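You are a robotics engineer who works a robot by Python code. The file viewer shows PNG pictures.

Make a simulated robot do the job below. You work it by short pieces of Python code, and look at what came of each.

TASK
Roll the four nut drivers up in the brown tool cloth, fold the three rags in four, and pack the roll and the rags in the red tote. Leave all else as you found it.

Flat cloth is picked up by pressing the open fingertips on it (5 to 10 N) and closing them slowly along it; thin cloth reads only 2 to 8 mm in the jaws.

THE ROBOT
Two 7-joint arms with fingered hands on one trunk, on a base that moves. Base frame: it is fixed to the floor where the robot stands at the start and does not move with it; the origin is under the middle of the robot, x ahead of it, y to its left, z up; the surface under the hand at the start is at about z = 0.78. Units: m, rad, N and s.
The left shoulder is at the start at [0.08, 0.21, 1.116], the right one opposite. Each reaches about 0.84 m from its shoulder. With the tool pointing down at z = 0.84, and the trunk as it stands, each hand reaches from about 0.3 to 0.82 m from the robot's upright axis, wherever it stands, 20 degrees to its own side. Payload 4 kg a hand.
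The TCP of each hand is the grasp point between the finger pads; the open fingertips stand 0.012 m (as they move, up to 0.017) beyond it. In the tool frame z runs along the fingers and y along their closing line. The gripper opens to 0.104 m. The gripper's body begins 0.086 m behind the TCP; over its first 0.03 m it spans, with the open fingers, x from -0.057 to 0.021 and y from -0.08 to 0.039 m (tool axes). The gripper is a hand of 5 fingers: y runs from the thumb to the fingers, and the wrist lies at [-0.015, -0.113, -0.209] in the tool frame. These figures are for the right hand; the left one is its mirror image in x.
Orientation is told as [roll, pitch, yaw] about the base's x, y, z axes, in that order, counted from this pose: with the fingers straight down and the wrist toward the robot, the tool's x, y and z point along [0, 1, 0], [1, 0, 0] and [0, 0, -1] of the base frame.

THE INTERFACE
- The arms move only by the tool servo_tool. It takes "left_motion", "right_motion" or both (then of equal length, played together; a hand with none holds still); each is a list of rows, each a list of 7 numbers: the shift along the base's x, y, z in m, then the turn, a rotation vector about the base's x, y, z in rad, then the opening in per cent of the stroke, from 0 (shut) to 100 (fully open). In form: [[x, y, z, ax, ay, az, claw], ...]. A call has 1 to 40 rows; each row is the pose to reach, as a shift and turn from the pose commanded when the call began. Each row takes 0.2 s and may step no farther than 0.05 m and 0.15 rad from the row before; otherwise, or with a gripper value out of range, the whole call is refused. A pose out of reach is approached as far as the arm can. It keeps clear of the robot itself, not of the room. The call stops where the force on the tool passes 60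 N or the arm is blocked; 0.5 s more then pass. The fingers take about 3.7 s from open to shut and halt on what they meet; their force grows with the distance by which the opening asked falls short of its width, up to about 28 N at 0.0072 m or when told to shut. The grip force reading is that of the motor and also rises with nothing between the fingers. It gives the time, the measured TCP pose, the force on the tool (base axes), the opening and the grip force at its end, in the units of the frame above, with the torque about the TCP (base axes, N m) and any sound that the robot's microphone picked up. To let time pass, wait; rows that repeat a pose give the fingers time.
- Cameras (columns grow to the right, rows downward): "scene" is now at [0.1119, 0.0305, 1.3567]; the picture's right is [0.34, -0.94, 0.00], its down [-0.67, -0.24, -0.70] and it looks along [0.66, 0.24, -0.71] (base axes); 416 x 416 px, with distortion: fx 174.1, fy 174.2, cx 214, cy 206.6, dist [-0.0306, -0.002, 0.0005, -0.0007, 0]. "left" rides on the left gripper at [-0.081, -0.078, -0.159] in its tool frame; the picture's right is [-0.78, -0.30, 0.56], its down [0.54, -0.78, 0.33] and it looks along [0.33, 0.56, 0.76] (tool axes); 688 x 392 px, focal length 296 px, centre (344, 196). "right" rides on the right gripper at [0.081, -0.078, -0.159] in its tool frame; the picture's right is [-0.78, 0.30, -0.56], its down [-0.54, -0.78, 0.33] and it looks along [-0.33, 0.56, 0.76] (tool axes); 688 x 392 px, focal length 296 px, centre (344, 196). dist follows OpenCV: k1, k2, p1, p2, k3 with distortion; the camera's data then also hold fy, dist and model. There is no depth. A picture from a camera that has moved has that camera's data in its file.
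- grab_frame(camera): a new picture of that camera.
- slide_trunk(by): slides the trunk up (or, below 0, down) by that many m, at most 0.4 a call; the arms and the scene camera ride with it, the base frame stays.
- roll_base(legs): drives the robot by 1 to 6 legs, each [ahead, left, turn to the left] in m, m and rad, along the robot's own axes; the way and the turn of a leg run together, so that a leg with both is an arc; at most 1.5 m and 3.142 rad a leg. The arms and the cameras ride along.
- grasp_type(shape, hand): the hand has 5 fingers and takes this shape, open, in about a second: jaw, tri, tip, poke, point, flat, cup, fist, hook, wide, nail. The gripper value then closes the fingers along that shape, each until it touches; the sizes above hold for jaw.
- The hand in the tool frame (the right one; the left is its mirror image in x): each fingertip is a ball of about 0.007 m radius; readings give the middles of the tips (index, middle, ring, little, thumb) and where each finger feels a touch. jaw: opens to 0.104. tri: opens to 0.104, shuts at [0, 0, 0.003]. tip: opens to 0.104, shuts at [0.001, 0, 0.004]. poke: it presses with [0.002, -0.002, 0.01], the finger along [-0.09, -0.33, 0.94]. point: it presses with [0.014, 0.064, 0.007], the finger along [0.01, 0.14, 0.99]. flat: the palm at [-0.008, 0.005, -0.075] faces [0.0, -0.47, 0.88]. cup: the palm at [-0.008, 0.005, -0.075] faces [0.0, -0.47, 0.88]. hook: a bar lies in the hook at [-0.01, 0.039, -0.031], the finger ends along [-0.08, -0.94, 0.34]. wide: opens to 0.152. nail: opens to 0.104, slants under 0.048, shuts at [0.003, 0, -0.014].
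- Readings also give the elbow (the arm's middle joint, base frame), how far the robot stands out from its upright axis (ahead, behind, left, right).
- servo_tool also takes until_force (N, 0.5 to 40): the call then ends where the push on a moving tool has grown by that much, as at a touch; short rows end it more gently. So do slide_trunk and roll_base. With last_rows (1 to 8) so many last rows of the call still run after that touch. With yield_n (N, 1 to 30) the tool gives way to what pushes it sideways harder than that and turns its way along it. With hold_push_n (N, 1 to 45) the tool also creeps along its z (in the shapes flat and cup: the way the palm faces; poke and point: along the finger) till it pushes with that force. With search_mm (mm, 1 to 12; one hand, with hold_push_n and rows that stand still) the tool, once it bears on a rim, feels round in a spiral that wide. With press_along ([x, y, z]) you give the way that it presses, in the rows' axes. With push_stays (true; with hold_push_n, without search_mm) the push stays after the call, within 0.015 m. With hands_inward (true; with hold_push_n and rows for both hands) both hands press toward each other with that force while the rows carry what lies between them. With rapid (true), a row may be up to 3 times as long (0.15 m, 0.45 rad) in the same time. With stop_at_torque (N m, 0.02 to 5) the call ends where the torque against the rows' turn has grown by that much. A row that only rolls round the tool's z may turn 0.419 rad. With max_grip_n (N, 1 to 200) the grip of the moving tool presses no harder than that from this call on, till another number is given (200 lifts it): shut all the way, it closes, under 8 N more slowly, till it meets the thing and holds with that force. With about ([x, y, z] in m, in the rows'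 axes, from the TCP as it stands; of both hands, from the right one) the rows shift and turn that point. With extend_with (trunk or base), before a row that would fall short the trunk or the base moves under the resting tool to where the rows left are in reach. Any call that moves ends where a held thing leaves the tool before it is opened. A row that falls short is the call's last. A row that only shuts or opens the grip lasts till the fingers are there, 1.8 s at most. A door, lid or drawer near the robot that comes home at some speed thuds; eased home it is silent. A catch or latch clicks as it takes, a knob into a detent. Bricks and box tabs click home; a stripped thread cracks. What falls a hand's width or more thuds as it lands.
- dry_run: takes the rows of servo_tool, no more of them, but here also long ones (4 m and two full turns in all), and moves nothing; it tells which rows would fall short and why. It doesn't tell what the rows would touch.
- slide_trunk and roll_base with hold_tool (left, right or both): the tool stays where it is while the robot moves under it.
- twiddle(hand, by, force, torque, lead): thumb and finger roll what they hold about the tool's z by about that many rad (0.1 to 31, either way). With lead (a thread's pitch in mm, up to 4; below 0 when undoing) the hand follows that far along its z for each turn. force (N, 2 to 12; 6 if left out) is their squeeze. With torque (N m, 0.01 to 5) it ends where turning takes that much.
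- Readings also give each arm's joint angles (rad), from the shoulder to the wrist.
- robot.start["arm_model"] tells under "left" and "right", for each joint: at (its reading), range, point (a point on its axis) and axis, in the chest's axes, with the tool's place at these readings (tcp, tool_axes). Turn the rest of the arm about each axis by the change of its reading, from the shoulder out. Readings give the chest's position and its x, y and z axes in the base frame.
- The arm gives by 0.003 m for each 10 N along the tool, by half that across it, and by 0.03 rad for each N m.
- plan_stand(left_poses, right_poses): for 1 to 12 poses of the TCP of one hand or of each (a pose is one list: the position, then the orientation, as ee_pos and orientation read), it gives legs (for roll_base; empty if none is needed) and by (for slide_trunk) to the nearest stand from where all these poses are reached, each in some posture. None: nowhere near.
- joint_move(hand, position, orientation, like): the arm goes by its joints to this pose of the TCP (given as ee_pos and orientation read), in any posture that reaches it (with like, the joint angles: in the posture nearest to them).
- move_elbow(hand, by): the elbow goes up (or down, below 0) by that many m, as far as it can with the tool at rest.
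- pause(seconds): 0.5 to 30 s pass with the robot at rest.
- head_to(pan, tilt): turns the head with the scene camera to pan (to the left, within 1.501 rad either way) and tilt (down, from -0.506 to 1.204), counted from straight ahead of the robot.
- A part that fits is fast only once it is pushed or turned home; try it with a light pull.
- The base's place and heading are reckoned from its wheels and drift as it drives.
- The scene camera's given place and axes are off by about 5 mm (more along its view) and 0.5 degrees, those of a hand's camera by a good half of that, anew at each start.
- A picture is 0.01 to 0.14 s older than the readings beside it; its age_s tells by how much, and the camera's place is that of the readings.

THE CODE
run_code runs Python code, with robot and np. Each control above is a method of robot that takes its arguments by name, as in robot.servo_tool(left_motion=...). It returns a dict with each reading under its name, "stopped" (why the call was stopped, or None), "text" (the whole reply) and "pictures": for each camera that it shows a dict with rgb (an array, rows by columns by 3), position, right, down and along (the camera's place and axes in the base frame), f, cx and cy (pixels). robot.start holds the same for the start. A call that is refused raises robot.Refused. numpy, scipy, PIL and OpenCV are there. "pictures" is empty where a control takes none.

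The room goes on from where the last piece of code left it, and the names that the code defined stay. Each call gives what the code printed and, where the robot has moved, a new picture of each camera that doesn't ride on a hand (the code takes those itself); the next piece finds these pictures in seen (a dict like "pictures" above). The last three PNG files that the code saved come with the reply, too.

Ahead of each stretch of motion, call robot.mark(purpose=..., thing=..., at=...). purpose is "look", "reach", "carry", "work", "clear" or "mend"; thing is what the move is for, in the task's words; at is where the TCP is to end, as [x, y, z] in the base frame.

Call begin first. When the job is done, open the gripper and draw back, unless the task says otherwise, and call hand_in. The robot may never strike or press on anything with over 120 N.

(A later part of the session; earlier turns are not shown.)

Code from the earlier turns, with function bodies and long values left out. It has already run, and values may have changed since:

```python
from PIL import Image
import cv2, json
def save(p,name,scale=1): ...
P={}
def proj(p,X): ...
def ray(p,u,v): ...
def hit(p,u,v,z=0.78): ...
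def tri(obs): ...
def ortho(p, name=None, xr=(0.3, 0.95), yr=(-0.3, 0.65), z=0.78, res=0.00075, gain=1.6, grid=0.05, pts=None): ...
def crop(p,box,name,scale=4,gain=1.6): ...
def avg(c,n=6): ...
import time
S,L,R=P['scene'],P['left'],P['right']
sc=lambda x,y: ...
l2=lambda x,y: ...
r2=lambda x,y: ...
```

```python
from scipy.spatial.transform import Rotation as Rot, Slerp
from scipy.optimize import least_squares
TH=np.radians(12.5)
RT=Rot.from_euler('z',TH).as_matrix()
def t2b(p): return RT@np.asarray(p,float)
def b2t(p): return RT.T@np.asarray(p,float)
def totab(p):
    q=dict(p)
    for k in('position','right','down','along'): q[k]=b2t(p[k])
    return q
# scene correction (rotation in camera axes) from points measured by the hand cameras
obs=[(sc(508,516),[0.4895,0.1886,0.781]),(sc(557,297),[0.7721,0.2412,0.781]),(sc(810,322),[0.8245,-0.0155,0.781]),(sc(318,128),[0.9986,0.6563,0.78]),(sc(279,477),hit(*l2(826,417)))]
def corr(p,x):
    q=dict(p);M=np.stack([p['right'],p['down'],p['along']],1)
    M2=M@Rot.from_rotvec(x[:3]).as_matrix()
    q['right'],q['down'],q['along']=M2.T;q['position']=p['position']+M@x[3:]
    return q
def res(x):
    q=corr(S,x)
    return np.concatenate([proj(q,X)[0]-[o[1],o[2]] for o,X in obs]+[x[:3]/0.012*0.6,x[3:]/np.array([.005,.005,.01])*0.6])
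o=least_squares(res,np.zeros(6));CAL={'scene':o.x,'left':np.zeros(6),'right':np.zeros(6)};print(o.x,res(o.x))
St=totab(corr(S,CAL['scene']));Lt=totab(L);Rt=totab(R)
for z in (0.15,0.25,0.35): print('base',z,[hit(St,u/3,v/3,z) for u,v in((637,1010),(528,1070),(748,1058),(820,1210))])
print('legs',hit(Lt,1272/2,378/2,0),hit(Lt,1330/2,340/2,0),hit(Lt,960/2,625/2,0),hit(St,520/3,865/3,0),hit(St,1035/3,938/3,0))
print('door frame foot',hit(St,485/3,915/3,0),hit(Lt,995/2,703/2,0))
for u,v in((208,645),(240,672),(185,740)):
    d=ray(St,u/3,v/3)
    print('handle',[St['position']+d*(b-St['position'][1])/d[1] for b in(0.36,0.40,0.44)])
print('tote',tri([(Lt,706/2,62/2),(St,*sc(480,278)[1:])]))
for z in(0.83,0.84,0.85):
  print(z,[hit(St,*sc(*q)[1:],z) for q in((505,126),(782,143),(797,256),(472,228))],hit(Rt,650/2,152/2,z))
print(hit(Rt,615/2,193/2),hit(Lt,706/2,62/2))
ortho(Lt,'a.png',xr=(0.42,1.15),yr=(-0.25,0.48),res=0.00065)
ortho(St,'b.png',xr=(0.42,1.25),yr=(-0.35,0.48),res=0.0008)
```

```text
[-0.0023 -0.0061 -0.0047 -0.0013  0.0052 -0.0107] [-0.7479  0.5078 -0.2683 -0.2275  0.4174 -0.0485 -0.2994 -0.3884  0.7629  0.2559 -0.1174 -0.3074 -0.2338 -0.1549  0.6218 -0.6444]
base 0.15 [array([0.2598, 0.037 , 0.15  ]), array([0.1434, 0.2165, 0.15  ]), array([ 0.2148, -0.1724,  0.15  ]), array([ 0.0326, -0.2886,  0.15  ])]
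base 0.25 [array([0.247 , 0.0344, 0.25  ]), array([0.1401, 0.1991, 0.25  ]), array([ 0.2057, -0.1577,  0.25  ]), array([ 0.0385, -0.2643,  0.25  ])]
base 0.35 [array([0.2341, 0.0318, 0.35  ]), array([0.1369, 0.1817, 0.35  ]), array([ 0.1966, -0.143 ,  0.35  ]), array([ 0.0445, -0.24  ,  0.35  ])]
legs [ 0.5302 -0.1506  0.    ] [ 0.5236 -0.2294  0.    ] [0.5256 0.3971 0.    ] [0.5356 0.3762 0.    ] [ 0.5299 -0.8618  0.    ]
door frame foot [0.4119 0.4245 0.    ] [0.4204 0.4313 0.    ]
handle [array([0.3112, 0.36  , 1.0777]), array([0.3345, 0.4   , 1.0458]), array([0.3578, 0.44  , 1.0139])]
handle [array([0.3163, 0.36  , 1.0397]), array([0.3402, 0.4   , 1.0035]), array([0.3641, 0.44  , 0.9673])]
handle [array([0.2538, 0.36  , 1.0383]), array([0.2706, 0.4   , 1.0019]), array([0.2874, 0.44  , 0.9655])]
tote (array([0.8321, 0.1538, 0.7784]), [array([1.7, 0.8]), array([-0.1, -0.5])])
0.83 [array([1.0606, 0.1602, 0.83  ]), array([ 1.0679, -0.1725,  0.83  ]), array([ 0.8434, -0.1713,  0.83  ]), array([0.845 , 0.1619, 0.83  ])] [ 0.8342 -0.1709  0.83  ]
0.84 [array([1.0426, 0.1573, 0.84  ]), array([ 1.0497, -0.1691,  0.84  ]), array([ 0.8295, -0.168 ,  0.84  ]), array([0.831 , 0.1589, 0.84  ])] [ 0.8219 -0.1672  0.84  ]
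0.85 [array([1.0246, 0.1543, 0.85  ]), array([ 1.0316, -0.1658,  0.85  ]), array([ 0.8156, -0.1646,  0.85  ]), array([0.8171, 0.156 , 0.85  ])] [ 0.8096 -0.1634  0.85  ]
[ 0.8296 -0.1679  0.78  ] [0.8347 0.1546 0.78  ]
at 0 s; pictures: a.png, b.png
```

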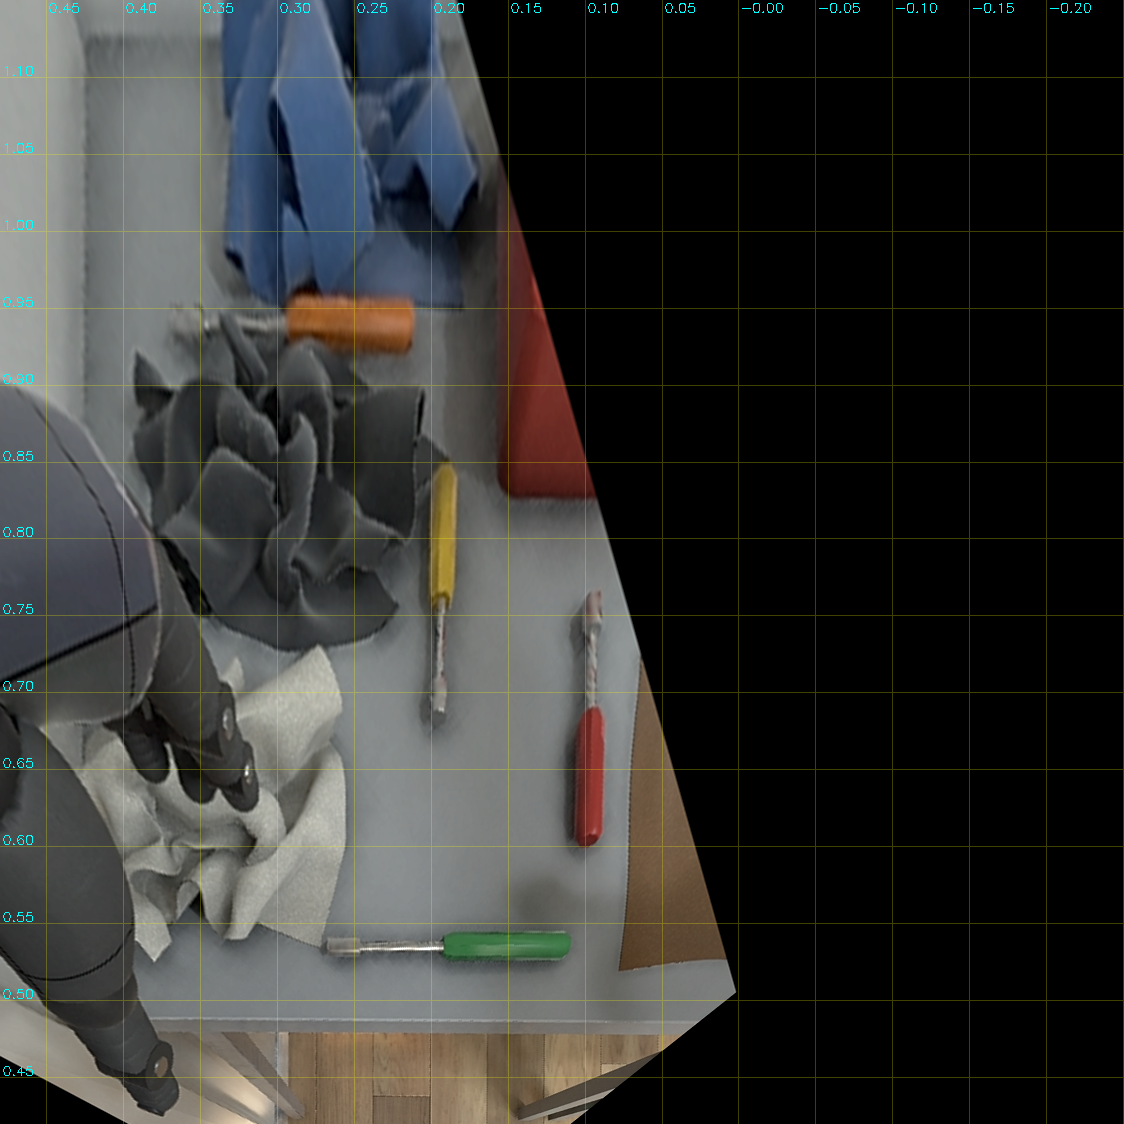

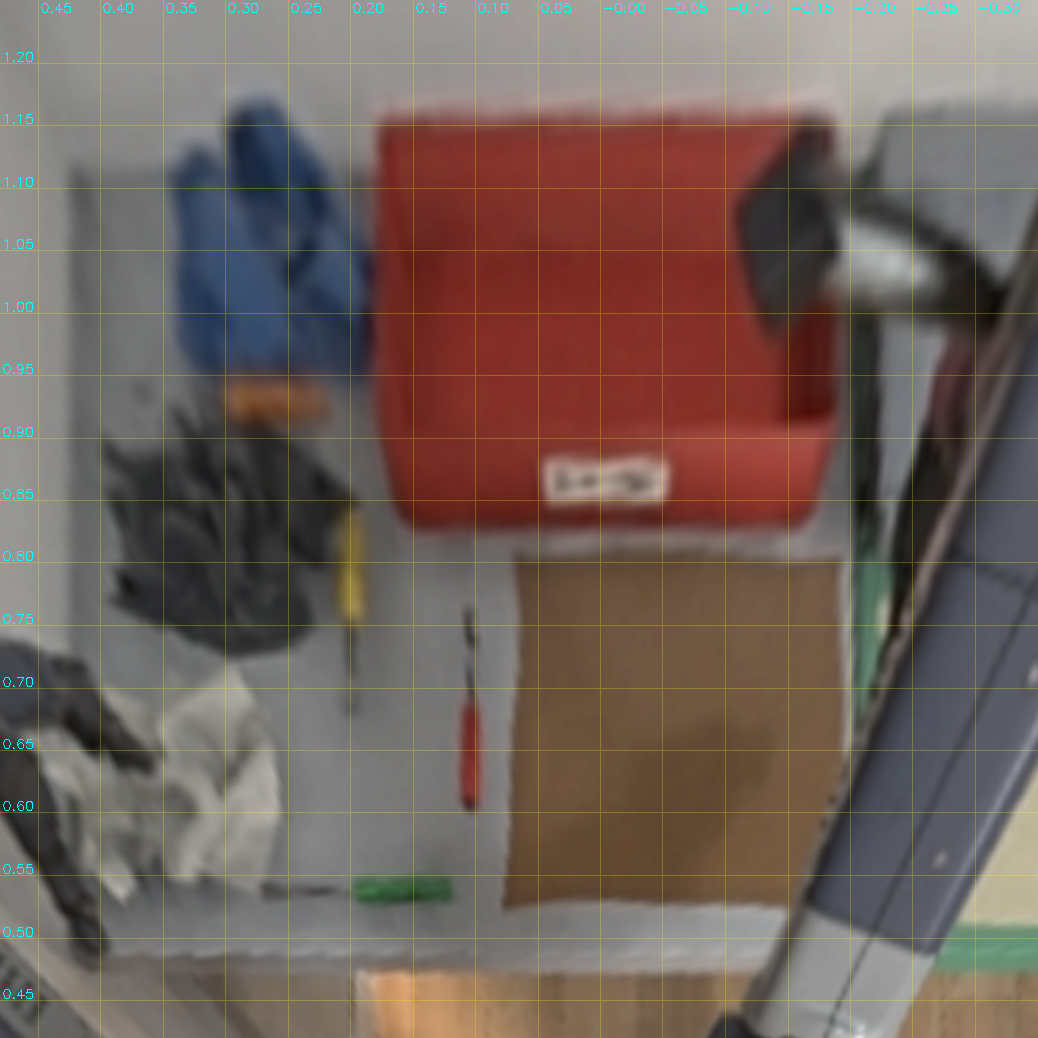

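```python
AM=robot.start['arm_model']
R0=np.array([[0,1,0],[1,0,0],[0,0,-1.]]).T   # columns: tool axes at zero orientation
def fk(h,q):
    m=AM[h];Rm=np.eye(3);t=np.zeros(3);pts=[]
    for i in range(7):
        p=np.array(m['point'][i]);ax=np.array(m['axis'][i]);ax=ax/np.linalg.norm(ax)
        pts.append(Rm@p+t)
        Ri=Rot.from_rotvec(ax*(q[i]-m['at'][i])).as_matrix()
        t=Rm@(p-Ri@p)+t;Rm=Rm@Ri
    return Rm@np.array(m['tcp'])+t,Rm@np.array(m['tool_axes']).T,np.array(pts)
def ori(yaw=0,pitch=0,roll=0):
    # table frame, degrees. pitch>0: fingers lean to the tool's +y side; roll about the closing line; then yaw
    return (Rot.from_euler('z',yaw,degrees=True)*Rot.from_euler('y',-pitch,degrees=True)*Rot.from_euler('x',roll,degrees=True)).as_matrix()@R0
def ik(h,p,Rm,q0,chest,w=0.02,qref=None):
    lo,hi=np.array(AM[h]['range']).T
    qref=q0 if qref is None else qref
    def f(q):
        P_,R_,_=fk(h,q)
        return np.concatenate([(P_+chest-p)*10,Rot.from_matrix(R_@Rm.T).as_rotvec()*2,w*(q-qref)])
    o=least_squares(f,np.clip(q0,lo+1e-3,hi-1e-3),bounds=(lo,hi))
    P_,R_,pts=fk(h,o.x)
    return o.x,np.linalg.norm(P_+chest-p),np.linalg.norm(Rot.from_matrix(R_@Rm.T).as_rotvec()),pts+chest
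QL=np.array([0.2,0.6,0,1.5,0,-1.4,0]);QR=QL*np.array([-1,1,-1,1,-1,1,-1])
tests=[('green','left',[0.533,0.17,.792],ori()),('red','right',[0.665,0.097,.792],ori(90)),('yellow','left',[0.775,0.19,.792],ori(-90)),
('orange','left',[0.928,0.265,.792],ori()),('orange15','left',[0.928,0.265,.792],ori(0,15)),('placeL','left',[0.56,-0.08,.792],ori()),('placeR','right',[0.58,-0.04,.792],ori()),
('edgeL','left',[0.52,0.05,.792],ori()),('edgeR','right',[0.52,-0.16,.792],ori()),('turnback','right',[0.62,-0.12,.80],ori(0,-40)),('turnfw','right',[0.6,-0.12,.80],ori(0,35)),
('tote','right',[0.95,-0.05,.80],ori(0,15)),('totefar','right',[1.02,-0.05,.81],ori(0,25)),('high','left',[0.62,0.14,1.1],ori(0,40)),('high0','left',[0.62,0.14,1.1],ori(0,0))]
for tr,dz in((0.15,0.1),(0.2,0.1),(0.2,0.16),(0.24,0.16)):
    print('travel',tr,'trunk',dz)
    for n,h,p,Rm in tests:
        q,e,er,pts=ik(h,np.array(p),Rm,QL if h=='left' else QR,np.array([tr,0,1.1155+dz]))
        print('  %-9s'%n,'e %.3f %.3f'%(e,er),q.round(2),'elbow',pts[3].round(2))
```

```text
travel 0.15 trunk 0.1
  green     e 0.000 0.000 [ 0.06 -0.27 -0.15  2.   -0.09 -1.09  0.08] elbow [0.13 0.21 0.93]
  red       e 0.000 0.000 [-0.41  0.76 -0.    0.8   0.61 -1.32 -1.25] elbow [ 0.4  -0.14  0.98]
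  yellow    e 0.004 0.026 [ 0.16  1.19  0.31  0.03  0.35 -1.37 -1.92] elbow [0.5  0.25 1.09]
  orange    e 0.019 0.070 [ 0.12  1.18  0.05  0.03  0.07 -0.51 -0.2 ] elbow [0.5  0.24 1.08]
  orange15  e 0.000 0.001 [ 0.12  1.08  0.13  0.11  0.25 -0.31 -0.44] elbow [0.48 0.24 1.06]
  placeL    e 0.000 0.000 [-0.53  0.29 -0.46  1.5  -0.41 -1.41  0.99] elbow [0.29 0.18 0.92]
  placeR    e 0.000 0.000 [-0.41  0.06 -0.18  1.74 -0.35 -1.26  0.61] elbow [ 0.23 -0.22  0.91]
  edgeL     e 0.000 0.000 [-0.18 -0.15 -0.44  1.91 -0.43 -1.24  0.63] elbow [0.17 0.23 0.92]
  edgeR     e 0.000 0.000 [-0.17 -0.31 -0.02  2.03 -0.14 -1.09  0.21] elbow [ 0.12 -0.23  0.94]
  turnback  e 0.000 0.000 [-0.2   0.61  0.05  1.15 -0.02 -1.81  0.16] elbow [ 0.38 -0.18  0.96]
  turnfw    e 0.000 0.001 [-0.26 -0.36 -0.12  1.74 -1.22 -0.39  1.27] elbow [ 0.11 -0.24  0.94]
  tote      e 0.023 0.049 [-0.24  1.14 -0.31  0.03 -0.38 -0.3   0.82] elbow [ 0.49 -0.15  1.07]
  totefar   e 0.070 0.071 [-0.21  1.13 -0.63  0.03 -0.79 -0.18  1.52] elbow [ 0.49 -0.17  1.07]
  high      e 0.000 0.000 [-0.07  0.22 -0.25  2.39 -0.3  -1.3   0.21] elbow [0.27 0.21 0.92]
  high0     e 0.000 0.000 [ 0.53  1.2  -0.86  1.97  0.76 -2.01  0.84] elbow [0.46 0.36 1.1 ]
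travel 0.2 trunk 0.1
  green     e 0.000 0.000 [ 0.06 -0.48 -0.14  2.12 -0.11 -1.    0.07] elbow [0.12 0.2  0.96]
  red       e 0.000 0.000 [-0.4   0.59 -0.1   1.07  0.63 -1.36 -1.13] elbow [ 0.42 -0.15  0.96]
  yellow    e 0.000 0.000 [ 0.16  0.89  0.07  0.58  0.58 -1.61 -1.79] elbow [0.5  0.24 1.01]
  orange    e 0.000 0.000 [ 0.13  1.01  0.02  0.36  0.1  -0.74 -0.2 ] elbow [0.52 0.24 1.04]
  orange15  e 0.000 0.000 [ 0.15  0.76 -0.02  0.68  0.23 -0.54 -0.27] elbow [0.47 0.24 0.98]
  placeL    e 0.000 0.000 [-0.55  0.2  -0.55  1.61 -0.46 -1.48  1.08] elbow [0.32 0.2  0.92]
  placeR    e 0.000 0.000 [-0.42 -0.08 -0.26  1.86 -0.42 -1.27  0.69] elbow [ 0.24 -0.23  0.92]
  edgeL     e 0.000 0.000 [-0.19 -0.32 -0.5   2.01 -0.55 -1.21  0.69] elbow [0.17 0.24 0.94]
  edgeR     e 0.000 0.000 [-0.16 -0.51 -0.07  2.14 -0.19 -1.    0.26] elbow [ 0.12 -0.24  0.96]
  turnback  e 0.000 0.000 [-0.22  0.45  0.04  1.38 -0.01 -1.88  0.18] elbow [ 0.39 -0.19  0.94]
  turnfw    e 0.000 0.001 [-0.63 -0.5   0.01  1.82 -1.37 -0.6   1.56] elbow [ 0.15 -0.31  0.96]
  tote      e 0.000 0.000 [-0.26  0.95 -0.11  0.37 -0.42 -0.49  0.65] elbow [ 0.5  -0.15  1.03]
  totefar   e 0.027 0.033 [-0.24  1.11 -0.62  0.03 -0.75 -0.22  1.47] elbow [ 0.53 -0.16  1.07]
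  high      e 0.000 0.000 [-0.11  0.08 -0.31  2.55 -0.41 -1.34  0.23] elbow [0.28 0.21 0.92]
  high0     e 0.000 0.000 [ 0.65  1.31 -0.96  2.14  0.96 -2.01  1.06] elbow [0.5  0.4  1.13]
travel 0.2 trunk 0.16
  green     e 0.000 0.000 [ 0.08 -0.49 -0.14  1.92 -0.11 -0.8   0.07] elbow [0.12 0.2  1.02]
  red       e 0.000 0.000 [-0.42  0.57 -0.06  0.89  0.64 -1.21 -1.25] elbow [ 0.41 -0.15  1.01]
  yellow    e 0.000 0.001 [ 0.15  0.95  0.19  0.27  0.47 -1.41 -1.95] elbow [0.51 0.24 1.09]
  orange    e 0.006 0.019 [ 0.13  1.08  0.08  0.03  0.1  -0.46 -0.26] elbow [0.53 0.24 1.12]
  orange15  e 0.000 0.000 [ 0.15  0.82 -0.01  0.37  0.39 -0.31 -0.45] elbow [0.48 0.24 1.06]
  placeL    e 0.000 0.000 [-0.54  0.16 -0.56  1.45 -0.5  -1.3   1.17] elbow [0.31 0.2  0.98]
  placeR    e 0.000 0.000 [-0.4  -0.12 -0.26  1.69 -0.46 -1.08  0.76] elbow [ 0.23 -0.24  0.98]
  edgeL     e 0.000 0.000 [-0.14 -0.36 -0.49  1.82 -0.59 -1.    0.75] elbow [0.16 0.23 1.  ]
  edgeR     e 0.000 0.000 [-0.13 -0.52 -0.08  1.94 -0.21 -0.8   0.28] elbow [ 0.11 -0.23  1.02]
  turnback  e 0.000 0.000 [-0.22  0.4   0.04  1.24 -0.01 -1.69  0.18] elbow [ 0.37 -0.19  0.99]
  turnfw    e 0.000 0.001 [-0.92 -0.46  0.15  1.59 -1.51 -0.71  1.88] elbow [ 0.18 -0.33  1.01]
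  tote      e 0.010 0.016 [-0.27  1.03 -0.43  0.03 -0.52 -0.27  1.11] elbow [ 0.52 -0.15  1.11]
  totefar   e 0.055 0.043 [-0.23  1.03 -0.82  0.03 -0.96 -0.2   1.89] elbow [ 0.52 -0.17  1.11]
  high      e 0.000 0.000 [-0.06 -0.27 -0.31  2.47 -0.47 -0.91  0.31] elbow [0.18 0.22 0.99]
  high0     e 0.000 0.001 [ 0.63  0.97 -1.01  2.2   0.61 -2.01  0.87] elbow [0.46 0.37 1.1 ]
travel 0.24 trunk 0.16
  green     e 0.000 0.000 [ 0.09 -0.64 -0.13  1.99 -0.11 -0.71  0.06] elbow [0.12 0.19 1.05]
  red       e 0.000 0.000 [-0.41  0.44 -0.13  1.08  0.64 -1.22 -1.16] elbow [ 0.42 -0.17  1.  ]
  yellow    e 0.000 0.000 [ 0.19  0.72  0.03  0.66  0.61 -1.54 -1.85] elbow [0.5  0.24 1.04]
  orange    e 0.000 0.000 [ 0.14  0.82  0.01  0.49  0.13 -0.68 -0.22] elbow [0.52 0.24 1.06]
  orange15  e 0.000 0.000 [ 0.19  0.61 -0.07  0.7   0.31 -0.43 -0.33] elbow [0.47 0.24 1.02]
  placeL    e 0.000 0.000 [-0.55  0.09 -0.64  1.51 -0.55 -1.36  1.25] elbow [0.33 0.21 0.98]
  placeR    e 0.000 0.000 [-0.4  -0.23 -0.32  1.77 -0.54 -1.08  0.84] elbow [ 0.24 -0.25  0.99]
  edgeL     e 0.000 0.000 [-0.15 -0.49 -0.52  1.88 -0.69 -0.96  0.82] elbow [0.16 0.24 1.02]
  edgeR     e 0.000 0.000 [-0.09 -0.68 -0.12  2.   -0.26 -0.7   0.3 ] elbow [ 0.12 -0.23  1.05]
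  turnback  e 0.000 0.000 [-0.23  0.27  0.02  1.4   0.   -1.73  0.21] elbow [ 0.38 -0.2   0.98]
  turnfw    e 0.000 0.001 [-1.03 -0.55  0.07  1.63 -1.51 -0.88  1.95] elbow [ 0.23 -0.36  1.03]
  tote      e 0.000 0.000 [-0.28  0.8  -0.09  0.44 -0.56 -0.43  0.79] elbow [ 0.51 -0.16  1.05]
  totefar   e 0.023 0.020 [-0.26  1.01 -0.82  0.03 -0.94 -0.24  1.89] elbow [ 0.56 -0.16  1.1 ]
  high      e 0.000 0.000 [-0.09 -0.5  -0.38  2.57 -0.64 -0.81  0.39] elbow [0.16 0.23 1.02]
  high0     e 0.000 0.000 [-1.05  0.81  0.85  2.33 -0.76 -2.01 -0.48] elbow [0.41 0.02 1.06]
at 0 s; pictures: none, as the robot has not moved
```

```python
from scipy.interpolate import PchipInterpolator
ST=dict(robot.start)
def upd(r):
    for k,v in r.items():
        if k!='pictures': ST[k]=v
    return r
def pose(h):
    return b2t(ST[h+'_ee_pos']), RT.T@Rot.from_euler('xyz',ST[h+'_orientation']).as_matrix()@R0
def ypr(Rm):
    e=Rot.from_matrix(Rm@R0.T).as_euler('xyz',degrees=True); return np.array([e[2],-e[1],e[0]])
CLAW={'left':100.,'right':100.}
def show(r=None,hs=('left','right')):
    if r is not None: print('t',r.get('t'),'stopped:',r.get('stopped'))
    for h in hs:
        p,Rm=pose(h)
        print(h,p.round(4),ypr(Rm).round(1),'open',ST[h+'_opening'],'grip',ST[h+'_gripper_force'],'F',b2t(ST[h+'_wrist_force']).round(1),'elbow',b2t(ST[h+'_elbow']).round(3),'q',np.round(ST[h+'_joint angles'],2))
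    if r is not None:
        known=('_ee_pos','_orientation','_wrist_force','_wrist_torque','_opening','_gripper_force','_shape','_fingertips','_joint angles','_elbow')
        for ln in r['text'].split('\n'):
            k=ln.split(':')[0]
            if not(k.endswith(known) or k in('t','trunk travel left (down, up)','robot x, y, heading','stands out','chest position','chest axes','head pan, tilt')): print('  |',ln)
def build(wp,v=0.2,w=0.6,ease=True,n=None,seg=None):
    # wp: {hand:[(pos,R or None,claw or None),...]} table frame, same number of waypoints for each hand
    K={};T=None
    for h,ws in wp.items():
        p0,Rs=pose(h);k=[np.r_[0,0,0,0,0,0,CLAW[h]]];Rl=Rs;c=CLAW[h];pl=p0;d=[]
        for p,Rm,cl in ws:
            p=pl if p is None else np.asarray(p,float);Rm=Rl if Rm is None else Rm;c2=c if cl is None else cl
            k.append(np.r_[p-p0,Rot.from_matrix(Rm@Rs.T).as_rotvec(),c2])
            d.append([np.linalg.norm(p-pl),Rot.from_matrix(Rm@Rl.T).magnitude(),abs(c2-c)]);pl,Rl,c=p,Rm,c2
        d=np.array(d);t=np.max([d[:,0]/np.asarray(v),d[:,1]/w,d[:,2]/30.,np.full(len(d),0.05)],0)
        T=t if T is None else np.maximum(T,t);K[h]=np.array(k)
    if seg is not None: T=np.array(seg,float)
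    tt=np.r_[0,np.cumsum(T)]
    N=n or max(1,int(np.ceil(tt[-1]/0.2))+(1 if ease else 0))
    while True:
        s=np.arange(1,N+1)/N
        if ease and N>2:
            vel=np.ones(N);vel[0]=vel[-1]=0.5;s=np.cumsum(vel)/vel.sum()
        out={};ok=True
        for h,k in K.items():
            rows=PchipInterpolator(tt,k)(s*tt[-1]);pr=np.vstack([k[0],rows])
            st=np.linalg.norm(np.diff(pr[:,:3],axis=0),axis=1).max()
            rr=Rot.from_rotvec(pr[:,3:6]);sa=(rr[1:]*rr[:-1].inv()).magnitude().max()
            if st>0.049 or sa>0.147: ok=False
            rows[:,:3]=rows[:,:3]@RT.T;rows[:,3:6]=rows[:,3:6]@RT.T;rows[:,6]=np.clip(rows[:,6],0,100)
            out[h+'_motion']=rows.round(5).tolist()
        if ok: return out
        N+=1
def go(left=None,right=None,v=0.2,w=0.6,ease=True,n=None,seg=None,hold=0,dry=False,quiet=False,**kw):
    wp={h:x for h,x in(('left',left),('right',right)) if x is not None}
    m=build(wp,v,w,ease,n,seg)
    for k in m: m[k]=m[k]+[m[k][-1]]*hold
    if dry:
        r=robot.dry_run(**m);print(len(list(m.values())[0]),'rows;',r['text']);return r
    r=upd(robot.servo_tool(**m,**kw))
    for h in wp: CLAW[h]=m[h+'_motion'][-1][6]
    if not quiet or r['stopped']: show(r,tuple(wp))
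    return r
def mark(purpose,thing,at): robot.mark(purpose=purpose,thing=thing,at=[float(x) for x in t2b(at)])
def pic(c,n=3):
    p=totab(corr(avg(c,n),CAL[c]));P[c]=p;return p
pc=lambda w:100*w/0.104
mark('reach','green nut driver',[0.533,0.17,0.88])
r=upd(robot.slide_trunk(by=0.1,hold_tool='both'));show(r)
Rb=Rot.from_euler('z',-TH).as_matrix()
wl=[(b2t([0.345,0.175,0.885]),Rb@ori(),60)];wr=[(b2t([0.43,-0.14,0.93]),Rb@ori(20),60)]
go(wl,wr,dry=True)
```

```text
t 2.0 stopped: None
left [0.4808 0.3101 0.8973] [-12.6  -0.1   0. ] open 0.1038 grip 0.1 F [-1.2 -0.4  0.1] elbow [0.176 0.218 0.92 ] q [ 0.75  0.27  0.05  1.91  0.44 -1.69 -0.64]
right [ 0.5265 -0.1546  0.968 ] [-12.5  -0.2  -0.1] open 0.1038 grip 0.2 F [0.9 1.  0.6] elbow [ 0.179 -0.065  1.004] q [-0.97  0.84  0.81  1.61 -0.66 -1.5  -0.05]
8 rows; every row is in reach
left fingertips at the last pose, as now bent (base frame): [[0.402, 0.168, 0.884], [0.403, 0.185, 0.883], [0.404, 0.202, 0.887], [0.401, 0.217, 0.906], [0.285, 0.174, 0.885]]
right fingertips at the last pose, as now bent (base frame): [[0.481, -0.115, 0.928], [0.488, -0.131, 0.927], [0.494, -0.147, 0.931], [0.497, -0.162, 0.95], [0.373, -0.161, 0.929]]
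at 2 s; pictures: scene
```

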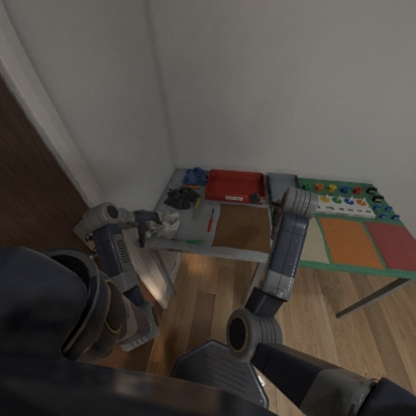

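```python
t0=time.time()
go(wl,wr)
r=upd(robot.roll_base(legs=[[0.2,0.0,TH+0.002]]));show(r);print(r['robot x, y, heading'],b2t(r['chest position']),time.time()-t0)
```

```text
t 4.8 stopped: None
left [0.3731 0.0948 0.8874] [-12.5  -0.    0. ] open 0.0629 grip 0.1 F [-0.1  0.3  0.1] elbow [0.016 0.185 0.935] q [ 0.32 -0.3  -0.39  2.36 -0.13 -1.43 -0.01]
right [ 0.3886 -0.2301  0.9308] [ 7.5  0.4 -0.1] open 0.0621 grip 0.0 F [0.9 0.5 1.2] elbow [ 0.094 -0.136  0.935] q [-1.01  0.39  1.09  2.13 -0.05 -1.72 -0.52]
  | left joints allow a turn about the tool's z of: [1.222, -0.873]
  | right joints allow a turn about the tool's z of: [3.84, -0.524]
t 7.1 stopped: None
left [0.5401 0.1513 0.8871] [ 0.1 -0.   0. ] open 0.0629 grip 0.0 F [-2.1 -0.6 -0.2] elbow [0.172 0.161 0.935] q [ 0.32 -0.3  -0.39  2.36 -0.12 -1.43 -0.01]
right [ 0.6261 -0.1628  0.9313] [20.2  0.2 -0. ] open 0.0621 grip 0.2 F [1.3 0.6 0. ] elbow [ 0.32  -0.133  0.935] q [-1.    0.39  1.08  2.13 -0.05 -1.72 -0.52]
[0.1996, 0.0197, 0.22] [ 0.1988 -0.0229  1.2157] 4.177663087844849
at 7 s; pictures: scene
```

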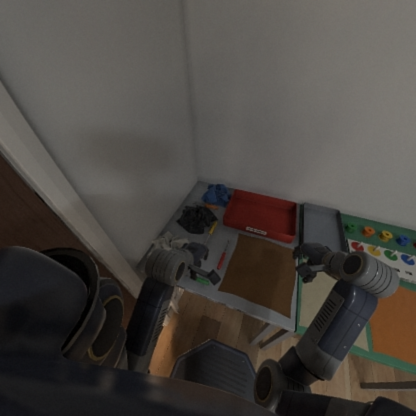

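```python
mark('look','nut drivers and tool cloth',pose('left')[0])
r=upd(robot.head_to(pan=0.1,tilt=0.95))
mark('reach','green nut driver',[0.533,0.17,0.792])
r=upd(robot.grasp_type(shape='tri',hand='left'));show(r);print(r['left_fingertips'])
for c in('scene','left','right'): pic(c)
XR=(0.45,1.13);YR=(-0.25,0.45)
ortho(P['left'],'a.png',XR,YR,z=0.788,res=0.00065);ortho(P['right'],'b.png',XR,YR,z=0.788,res=0.00065);ortho(P['scene'],'c.png',XR,YR,z=0.788,res=0.00065)
```

```text
t 9.2 stopped: None
left [0.5402 0.1513 0.8871] [ 0.1 -0.   0. ] open 0.096 grip 0.1 F [-2.1 -0.9  0.4] elbow [0.172 0.161 0.935] q [ 0.32 -0.3  -0.39  2.36 -0.12 -1.43 -0.01]
right [ 0.6262 -0.1628  0.9311] [20.2  0.2 -0. ] open 0.0621 grip 0.1 F [1.4 0.8 0.6] elbow [ 0.32  -0.133  0.935] q [-1.    0.39  1.08  2.13 -0.05 -1.72 -0.52]
[[-0.0087, 0.0577, 0.0031], [0.0089, 0.0572, 0.0038], [0.0247, -0.0078, -0.0496], [0.0363, -0.0101, -0.0561], [-0.0003, -0.0592, 0.0016]]
at 9 s; pictures: scene, a.png, b.png, c.png
```

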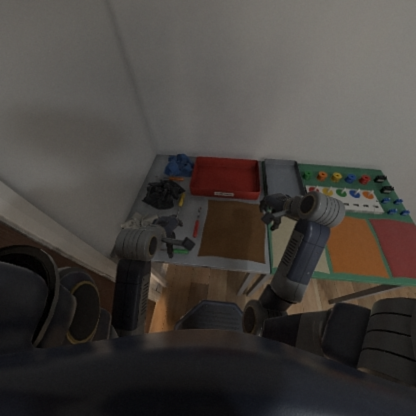

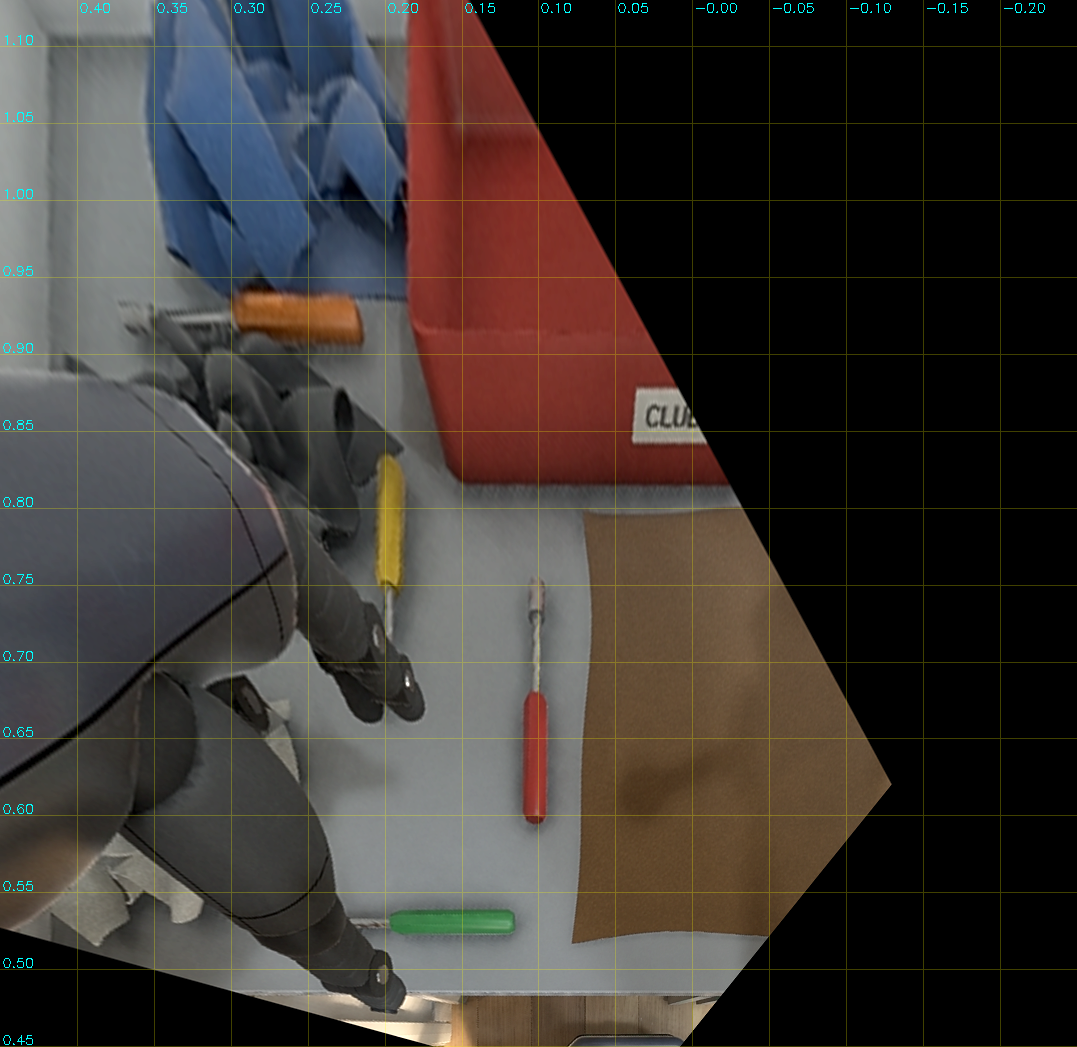

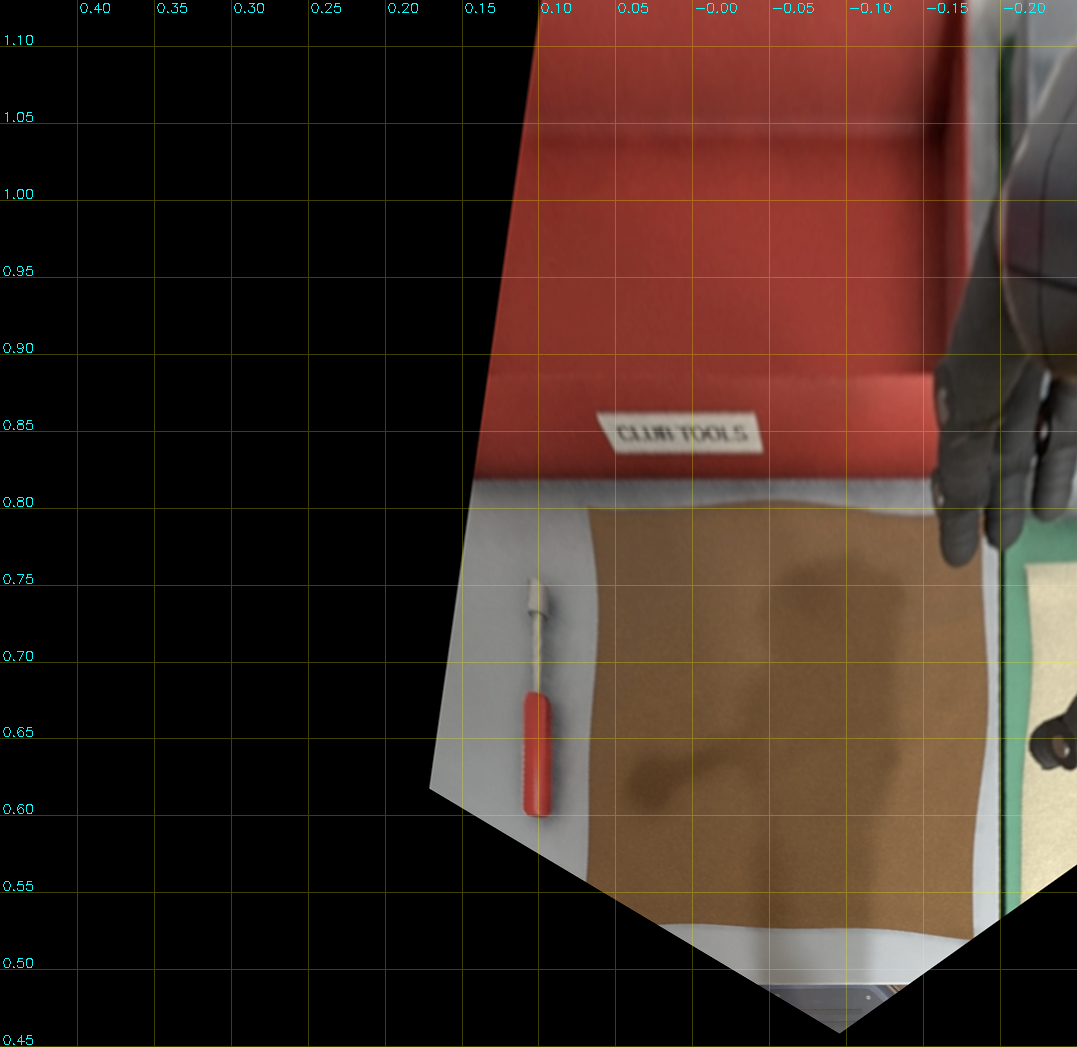

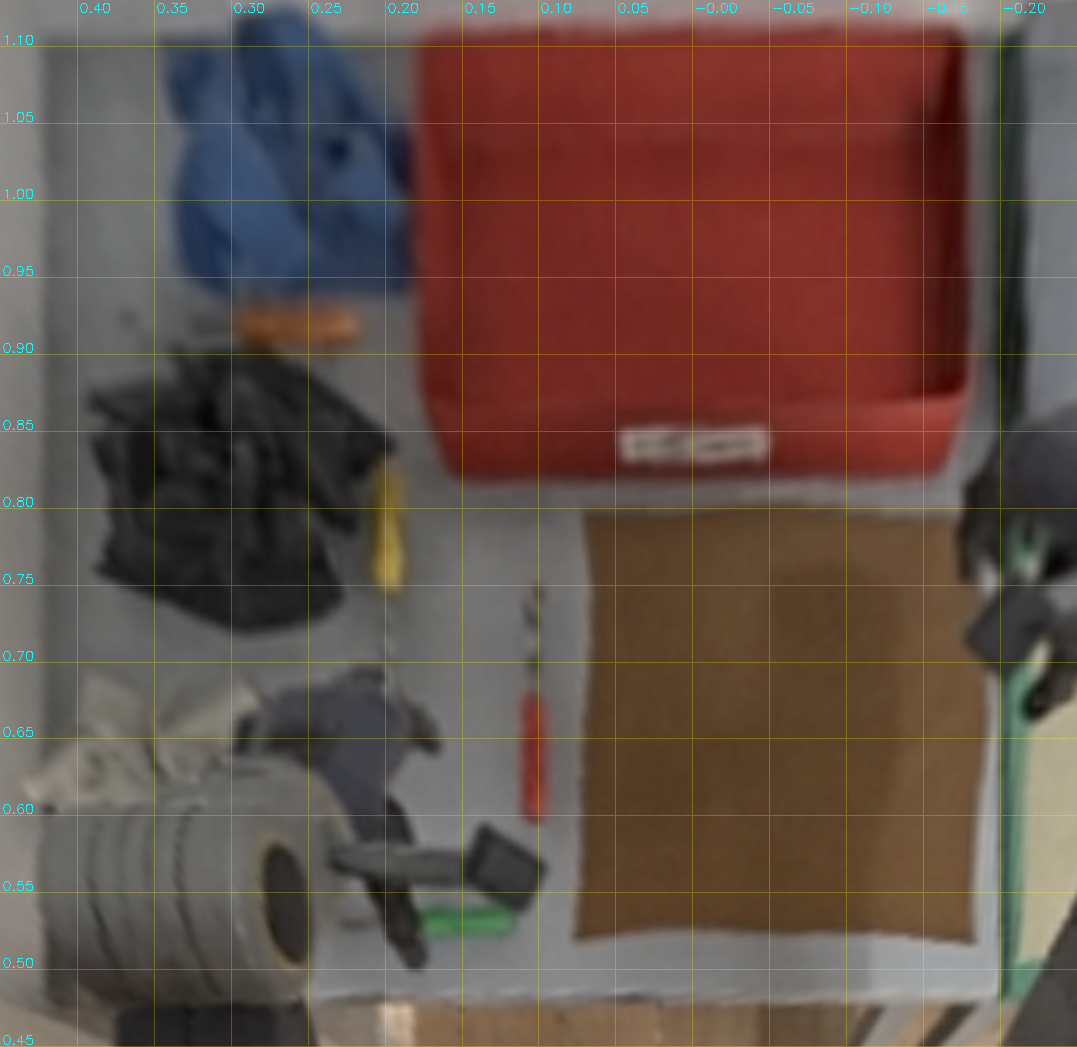

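```python
CLAW['left']=100.
def tips(h):
    p,Rm=pose(h);return np.array(ST[h+'_fingertips'])@Rm.T+p
go([([0.5305,0.174,0.84],ori(),55),([0.5305,0.174,0.803],ori(),36)],v=0.12)
print(ST['left_fingertips'])
r=go([([0.5305,0.174,0.787],ori(),36)],v=0.012,ease=False,until_force=5)
print(tips('left'))
pic('left');crop(P['left'],(150,60,560,392),'a.png',3)
```

```text
t 12.3 stopped: None
left [0.5304 0.1739 0.8026] [-0.  -0.1 -0. ] open 0.0339 grip 0.0 F [-1.2  0.8  0. ] elbow [0.124 0.137 0.962] q [ 0.34 -0.5  -0.21  2.16  0.02 -1.04 -0.19]
  | left joints allow a turn about the tool's z of: [1.571, -0.175]
[[-0.0075, 0.023, 0.004], [0.0085, 0.022, 0.0023], [0.0252, -0.0068, -0.0568], [0.0355, -0.0085, -0.0635], [-0.0005, -0.0209, 0.0017]]
t 14.3 stopped: stopped in row 7 (left hand): the force on the tool changed by as much as was asked; the commanded pose now lies on the row's line, as far along as the tool got
left [0.5315 0.1743 0.7925] [-0.  -0.1 -0. ] open 0.0371 grip 0.0 F [-0.8 -0.8 -0.3] elbow [0.124 0.137 0.962] q [ 0.34 -0.5  -0.2   2.13  0.02 -1.   -0.2 ]
  | left_touch: [-, -, -, -, [-0.004, -0.0297, 0.012]]
  | left joints allow a turn about the tool's z of: [1.571, -0.175]
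  | stopped in row 7 (left hand): the force on the tool changed by as much as was asked; the commanded pose now lies on the row's line, as far along as the tool got
[[0.5561 0.1651 0.7882]
 [0.558  0.1833 0.7888]
 [0.5249 0.1997 0.8477]
 [0.5244 0.2107 0.8549]
 [0.5052 0.1739 0.7898]]
at 14 s; pictures: scene, a.png
```

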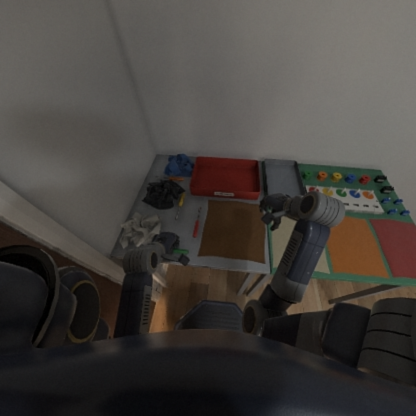

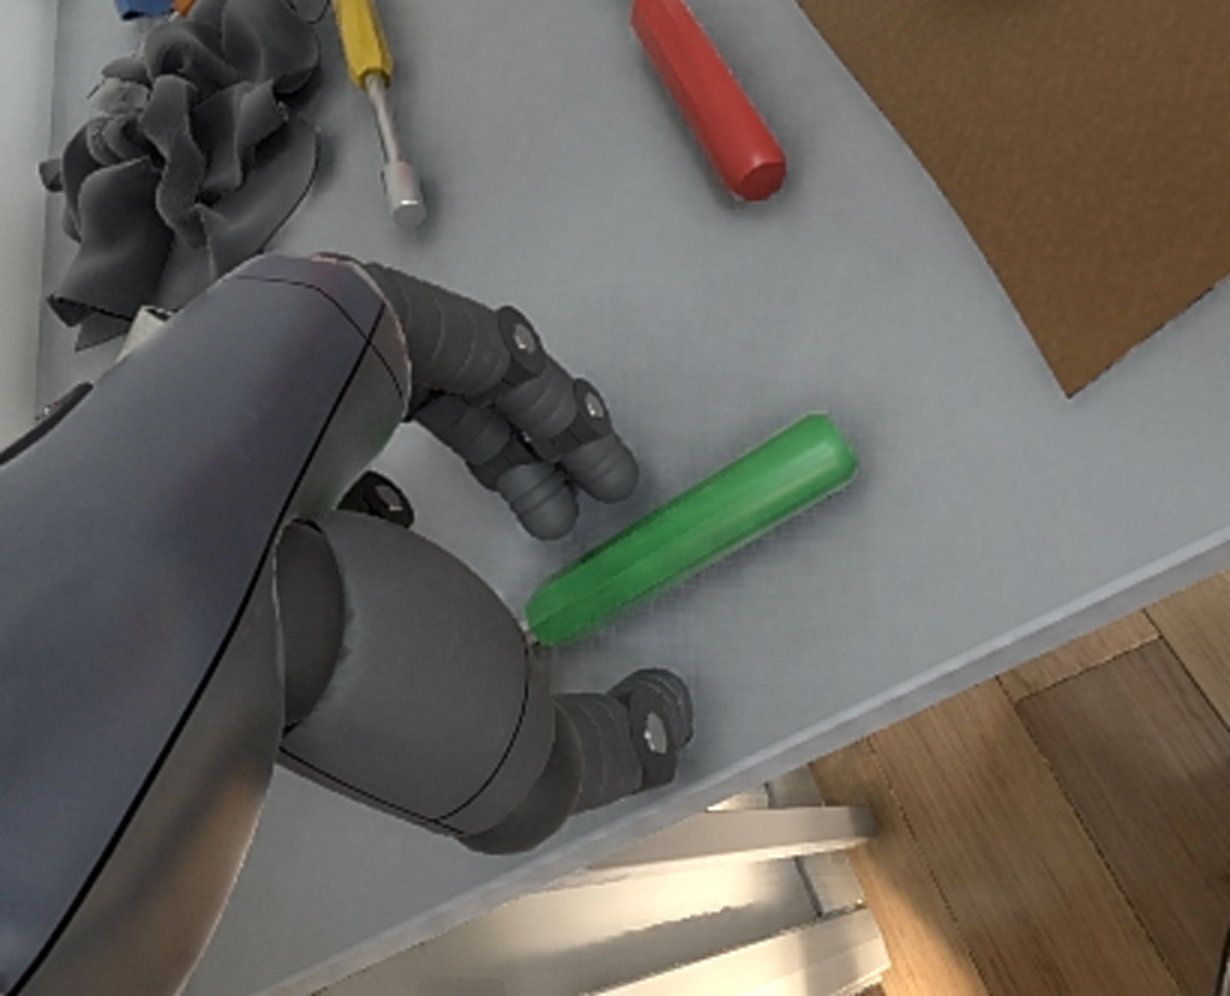

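```python
r=go([([0.5305,0.1743,0.7930],ori(),0)],n=4,ease=False,hold=3,max_grip_n=14)
print(tips('left'))
```

```text
t 16.3 stopped: None
left [0.53   0.1741 0.7932] [-0. -0.  0.] open 0.0174 grip 14.0 F [-0.3 -1.   1.1] elbow [0.122 0.137 0.963] q [ 0.34 -0.5  -0.2   2.13  0.02 -1.   -0.2 ]
  | left_mean force: [-0.31, -1.18, 0.86]
  | left_touch: [[-0.0071, 0.0099, 0.0041], [0.0093, 0.0101, 0.0034], -, -, [-0.0006, -0.0055, 0.0025]]
  | right_mean force: [0.6, 1.48, 0.64]
  | left joints allow a turn about the tool's z of: [1.571, -0.175]
[[0.5449 0.166  0.7894]
 [0.5446 0.1824 0.7905]
 [0.5253 0.1995 0.8583]
 [0.5246 0.2113 0.8643]
 [0.5197 0.1723 0.7934]]
at 16 s; pictures: scene
```

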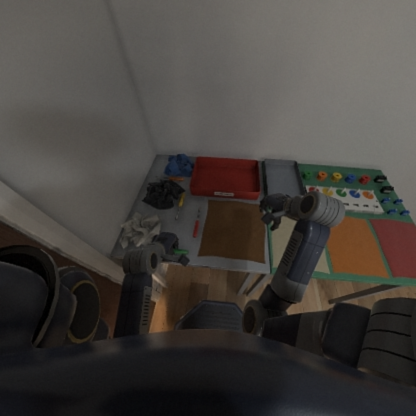

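```python
mark('carry','green nut driver',[0.568,-0.078,0.797])
wl=[([0.533,0.165,0.83],None,0),([0.56,0.0,0.845],None,0),([0.568,-0.074,0.822],None,0),([0.568,-0.077,0.7965],None,0)]
wr=[([0.635,-0.19,0.93],ori(30),60),([0.66,-0.26,0.925],ori(60),60),([0.665,-0.27,0.92],ori(70),60),([0.665,-0.27,0.92],ori(72),60)]
go(wl,wr,v=np.array([0.12,0.22,0.18,0.07]),dry=True)
r=go(wl,wr,v=np.array([0.12,0.22,0.18,0.07]))
pic('left');crop(P['left'],(150,60,560,392),'a.png',3)
```

```text
11 rows; every row is in reach
left fingertips at the last pose, as now bent (base frame): [[0.587, 0.043, 0.792], [0.584, 0.06, 0.793], [0.56, 0.071, 0.861], [0.558, 0.083, 0.867], [0.561, 0.045, 0.795]]
right fingertips at the last pose, as now bent (base frame): [[0.705, -0.081, 0.916], [0.722, -0.083, 0.916], [0.738, -0.083, 0.92], [0.754, -0.083, 0.932], [0.704, -0.158, 0.917]]
t 19.7 stopped: None
left [ 0.568  -0.0766  0.7966] [ 0.1  0.1 -0.2] open 0.0157 grip 14.3 F [-1.2 -0.3  0.9] elbow [0.337 0.205 0.922] q [-0.01  0.23 -1.11  1.69 -0.37 -1.5   1.11]
right [ 0.6652 -0.2697  0.9203] [71.9  0.1  0.2] open 0.0621 grip 0.1 F [ 0.9  0.6 -0.3] elbow [ 0.412 -0.301  0.956] q [ 0.46  0.59 -0.1   1.54  0.8  -2.02 -1.23]
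  | left_touch: [[-0.0087, 0.0106, 0.0037], [0.0088, 0.0096, 0.0031], -, -, [-0.0019, -0.0054, 0.0035]]
  | left joints allow a turn about the tool's z of: [4.189, -0.873]
  | right joints allow a turn about the tool's z of: [2.793, -2.269]
at 20 s; pictures: scene, a.png
```

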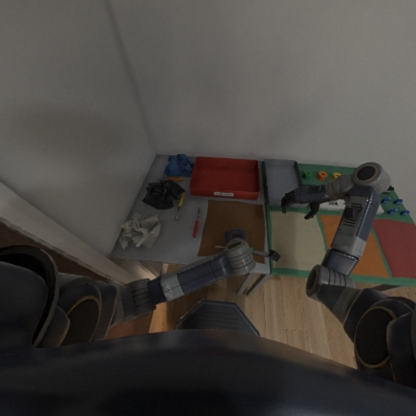

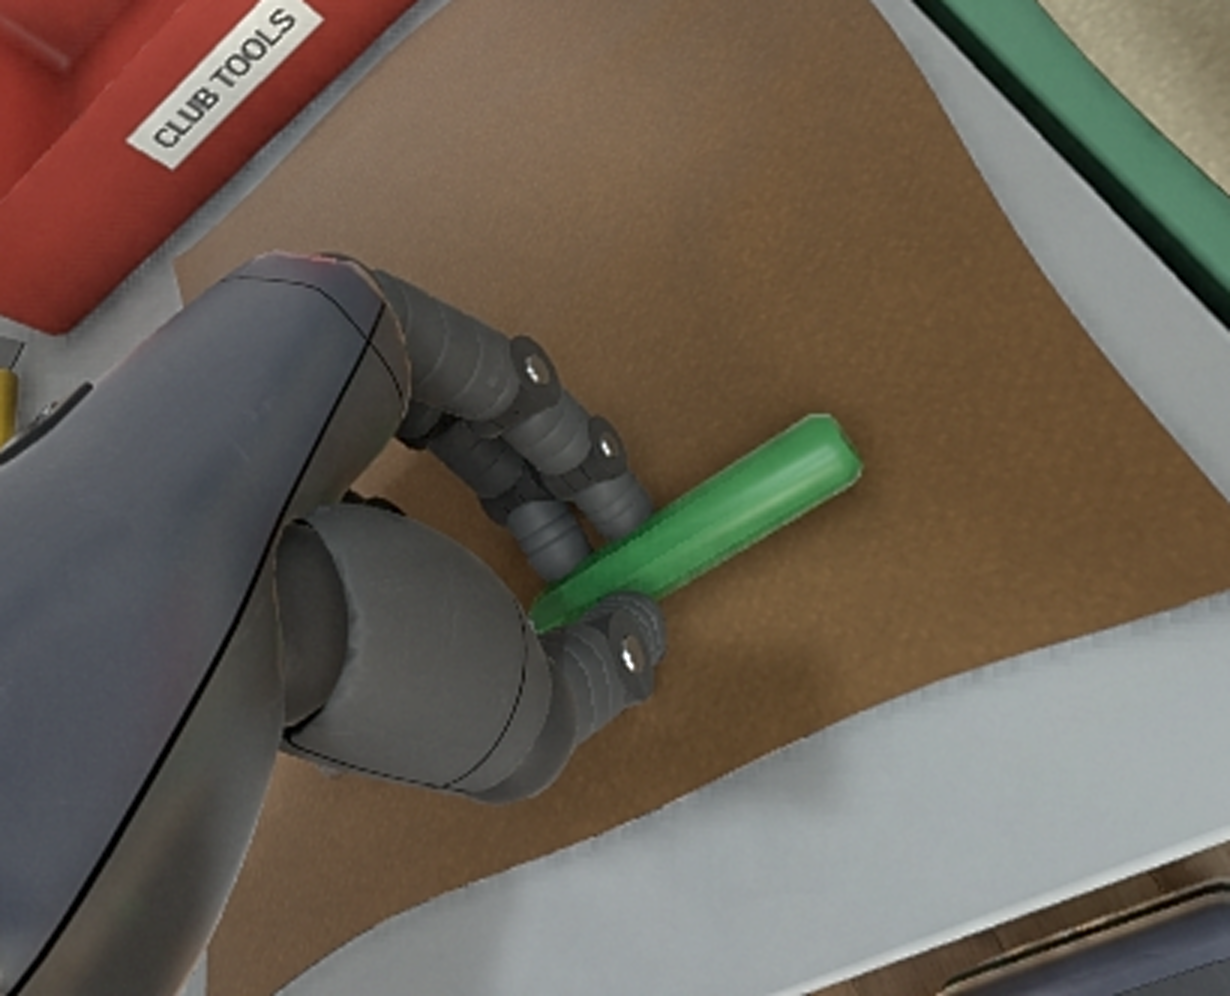

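```python
mark('clear','green nut driver',[0.568,-0.077,0.84])
go([(None,None,27)],n=1,hold=1,quiet=True)
r=upd(robot.grasp_type(shape='tri',hand='right'));CLAW['right']=100.
mark('reach','red nut driver',[0.658,0.1015,0.793])
wl=[([0.572,-0.07,0.84],None,27),([0.70,0.17,0.93],ori(0,5),27),([0.85,0.26,0.93],ori(0,10),27),([0.88,0.262,0.92],ori(0,10),27),([0.885,0.262,0.915],ori(0,10),27)]
wr=[(None,ori(73),90),([0.66,-0.18,0.91],ori(82),65),([0.658,0.02,0.87],ori(90),40),([0.658,0.1,0.83],ori(90),33),([0.658,0.1005,0.7935],ori(90),33)]
v=np.array([0.1,0.24,0.22,0.15,0.06])
go(wl,wr,v=v,dry=True)
r=go(wl,wr,v=v)
pic('left');pic('right');crop(P['left'],(150,0,560,332),'a.png',3);crop(P['right'],(128,60,538,392),'b.png',3)
ortho(P['left'],'c.png',(0.7,1.12),(0.1,0.45),z=0.788,res=0.0004)
```

```text
25 rows; every row is in reach
left fingertips at the last pose, as now bent (base frame): [[0.83, 0.443, 0.914], [0.826, 0.459, 0.915], [0.786, 0.468, 0.967], [0.781, 0.478, 0.974], [0.787, 0.442, 0.908]]
right fingertips at the last pose, as now bent (base frame): [[0.599, 0.296, 0.79], [0.617, 0.3, 0.789], [0.646, 0.239, 0.847], [0.658, 0.241, 0.851], [0.633, 0.183, 0.792]]
t 28.5 stopped: None
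left [0.8845 0.2616 0.9141] [-0.2  9.9  0.4] open 0.0296 grip 0.0 F [-2.2 -0.   0.3] elbow [0.452 0.301 1.   ] q [ 0.52  0.82 -0.61  1.17  0.4  -1.04  0.06]
right [0.6581 0.1001 0.7935] [90.  -0.3 -0.2] open 0.0342 grip 0.1 F [1.6 0.2 1.7] elbow [ 0.447 -0.212  0.969] q [-0.18  0.66 -0.6   1.07  0.86 -1.22 -0.94]
  | left joints allow a turn about the tool's z of: [1.222, -1.745]
  | right joints allow a turn about the tool's z of: [2.967, -0.873]
at 28 s; pictures: scene, a.png, b.png, c.png
```

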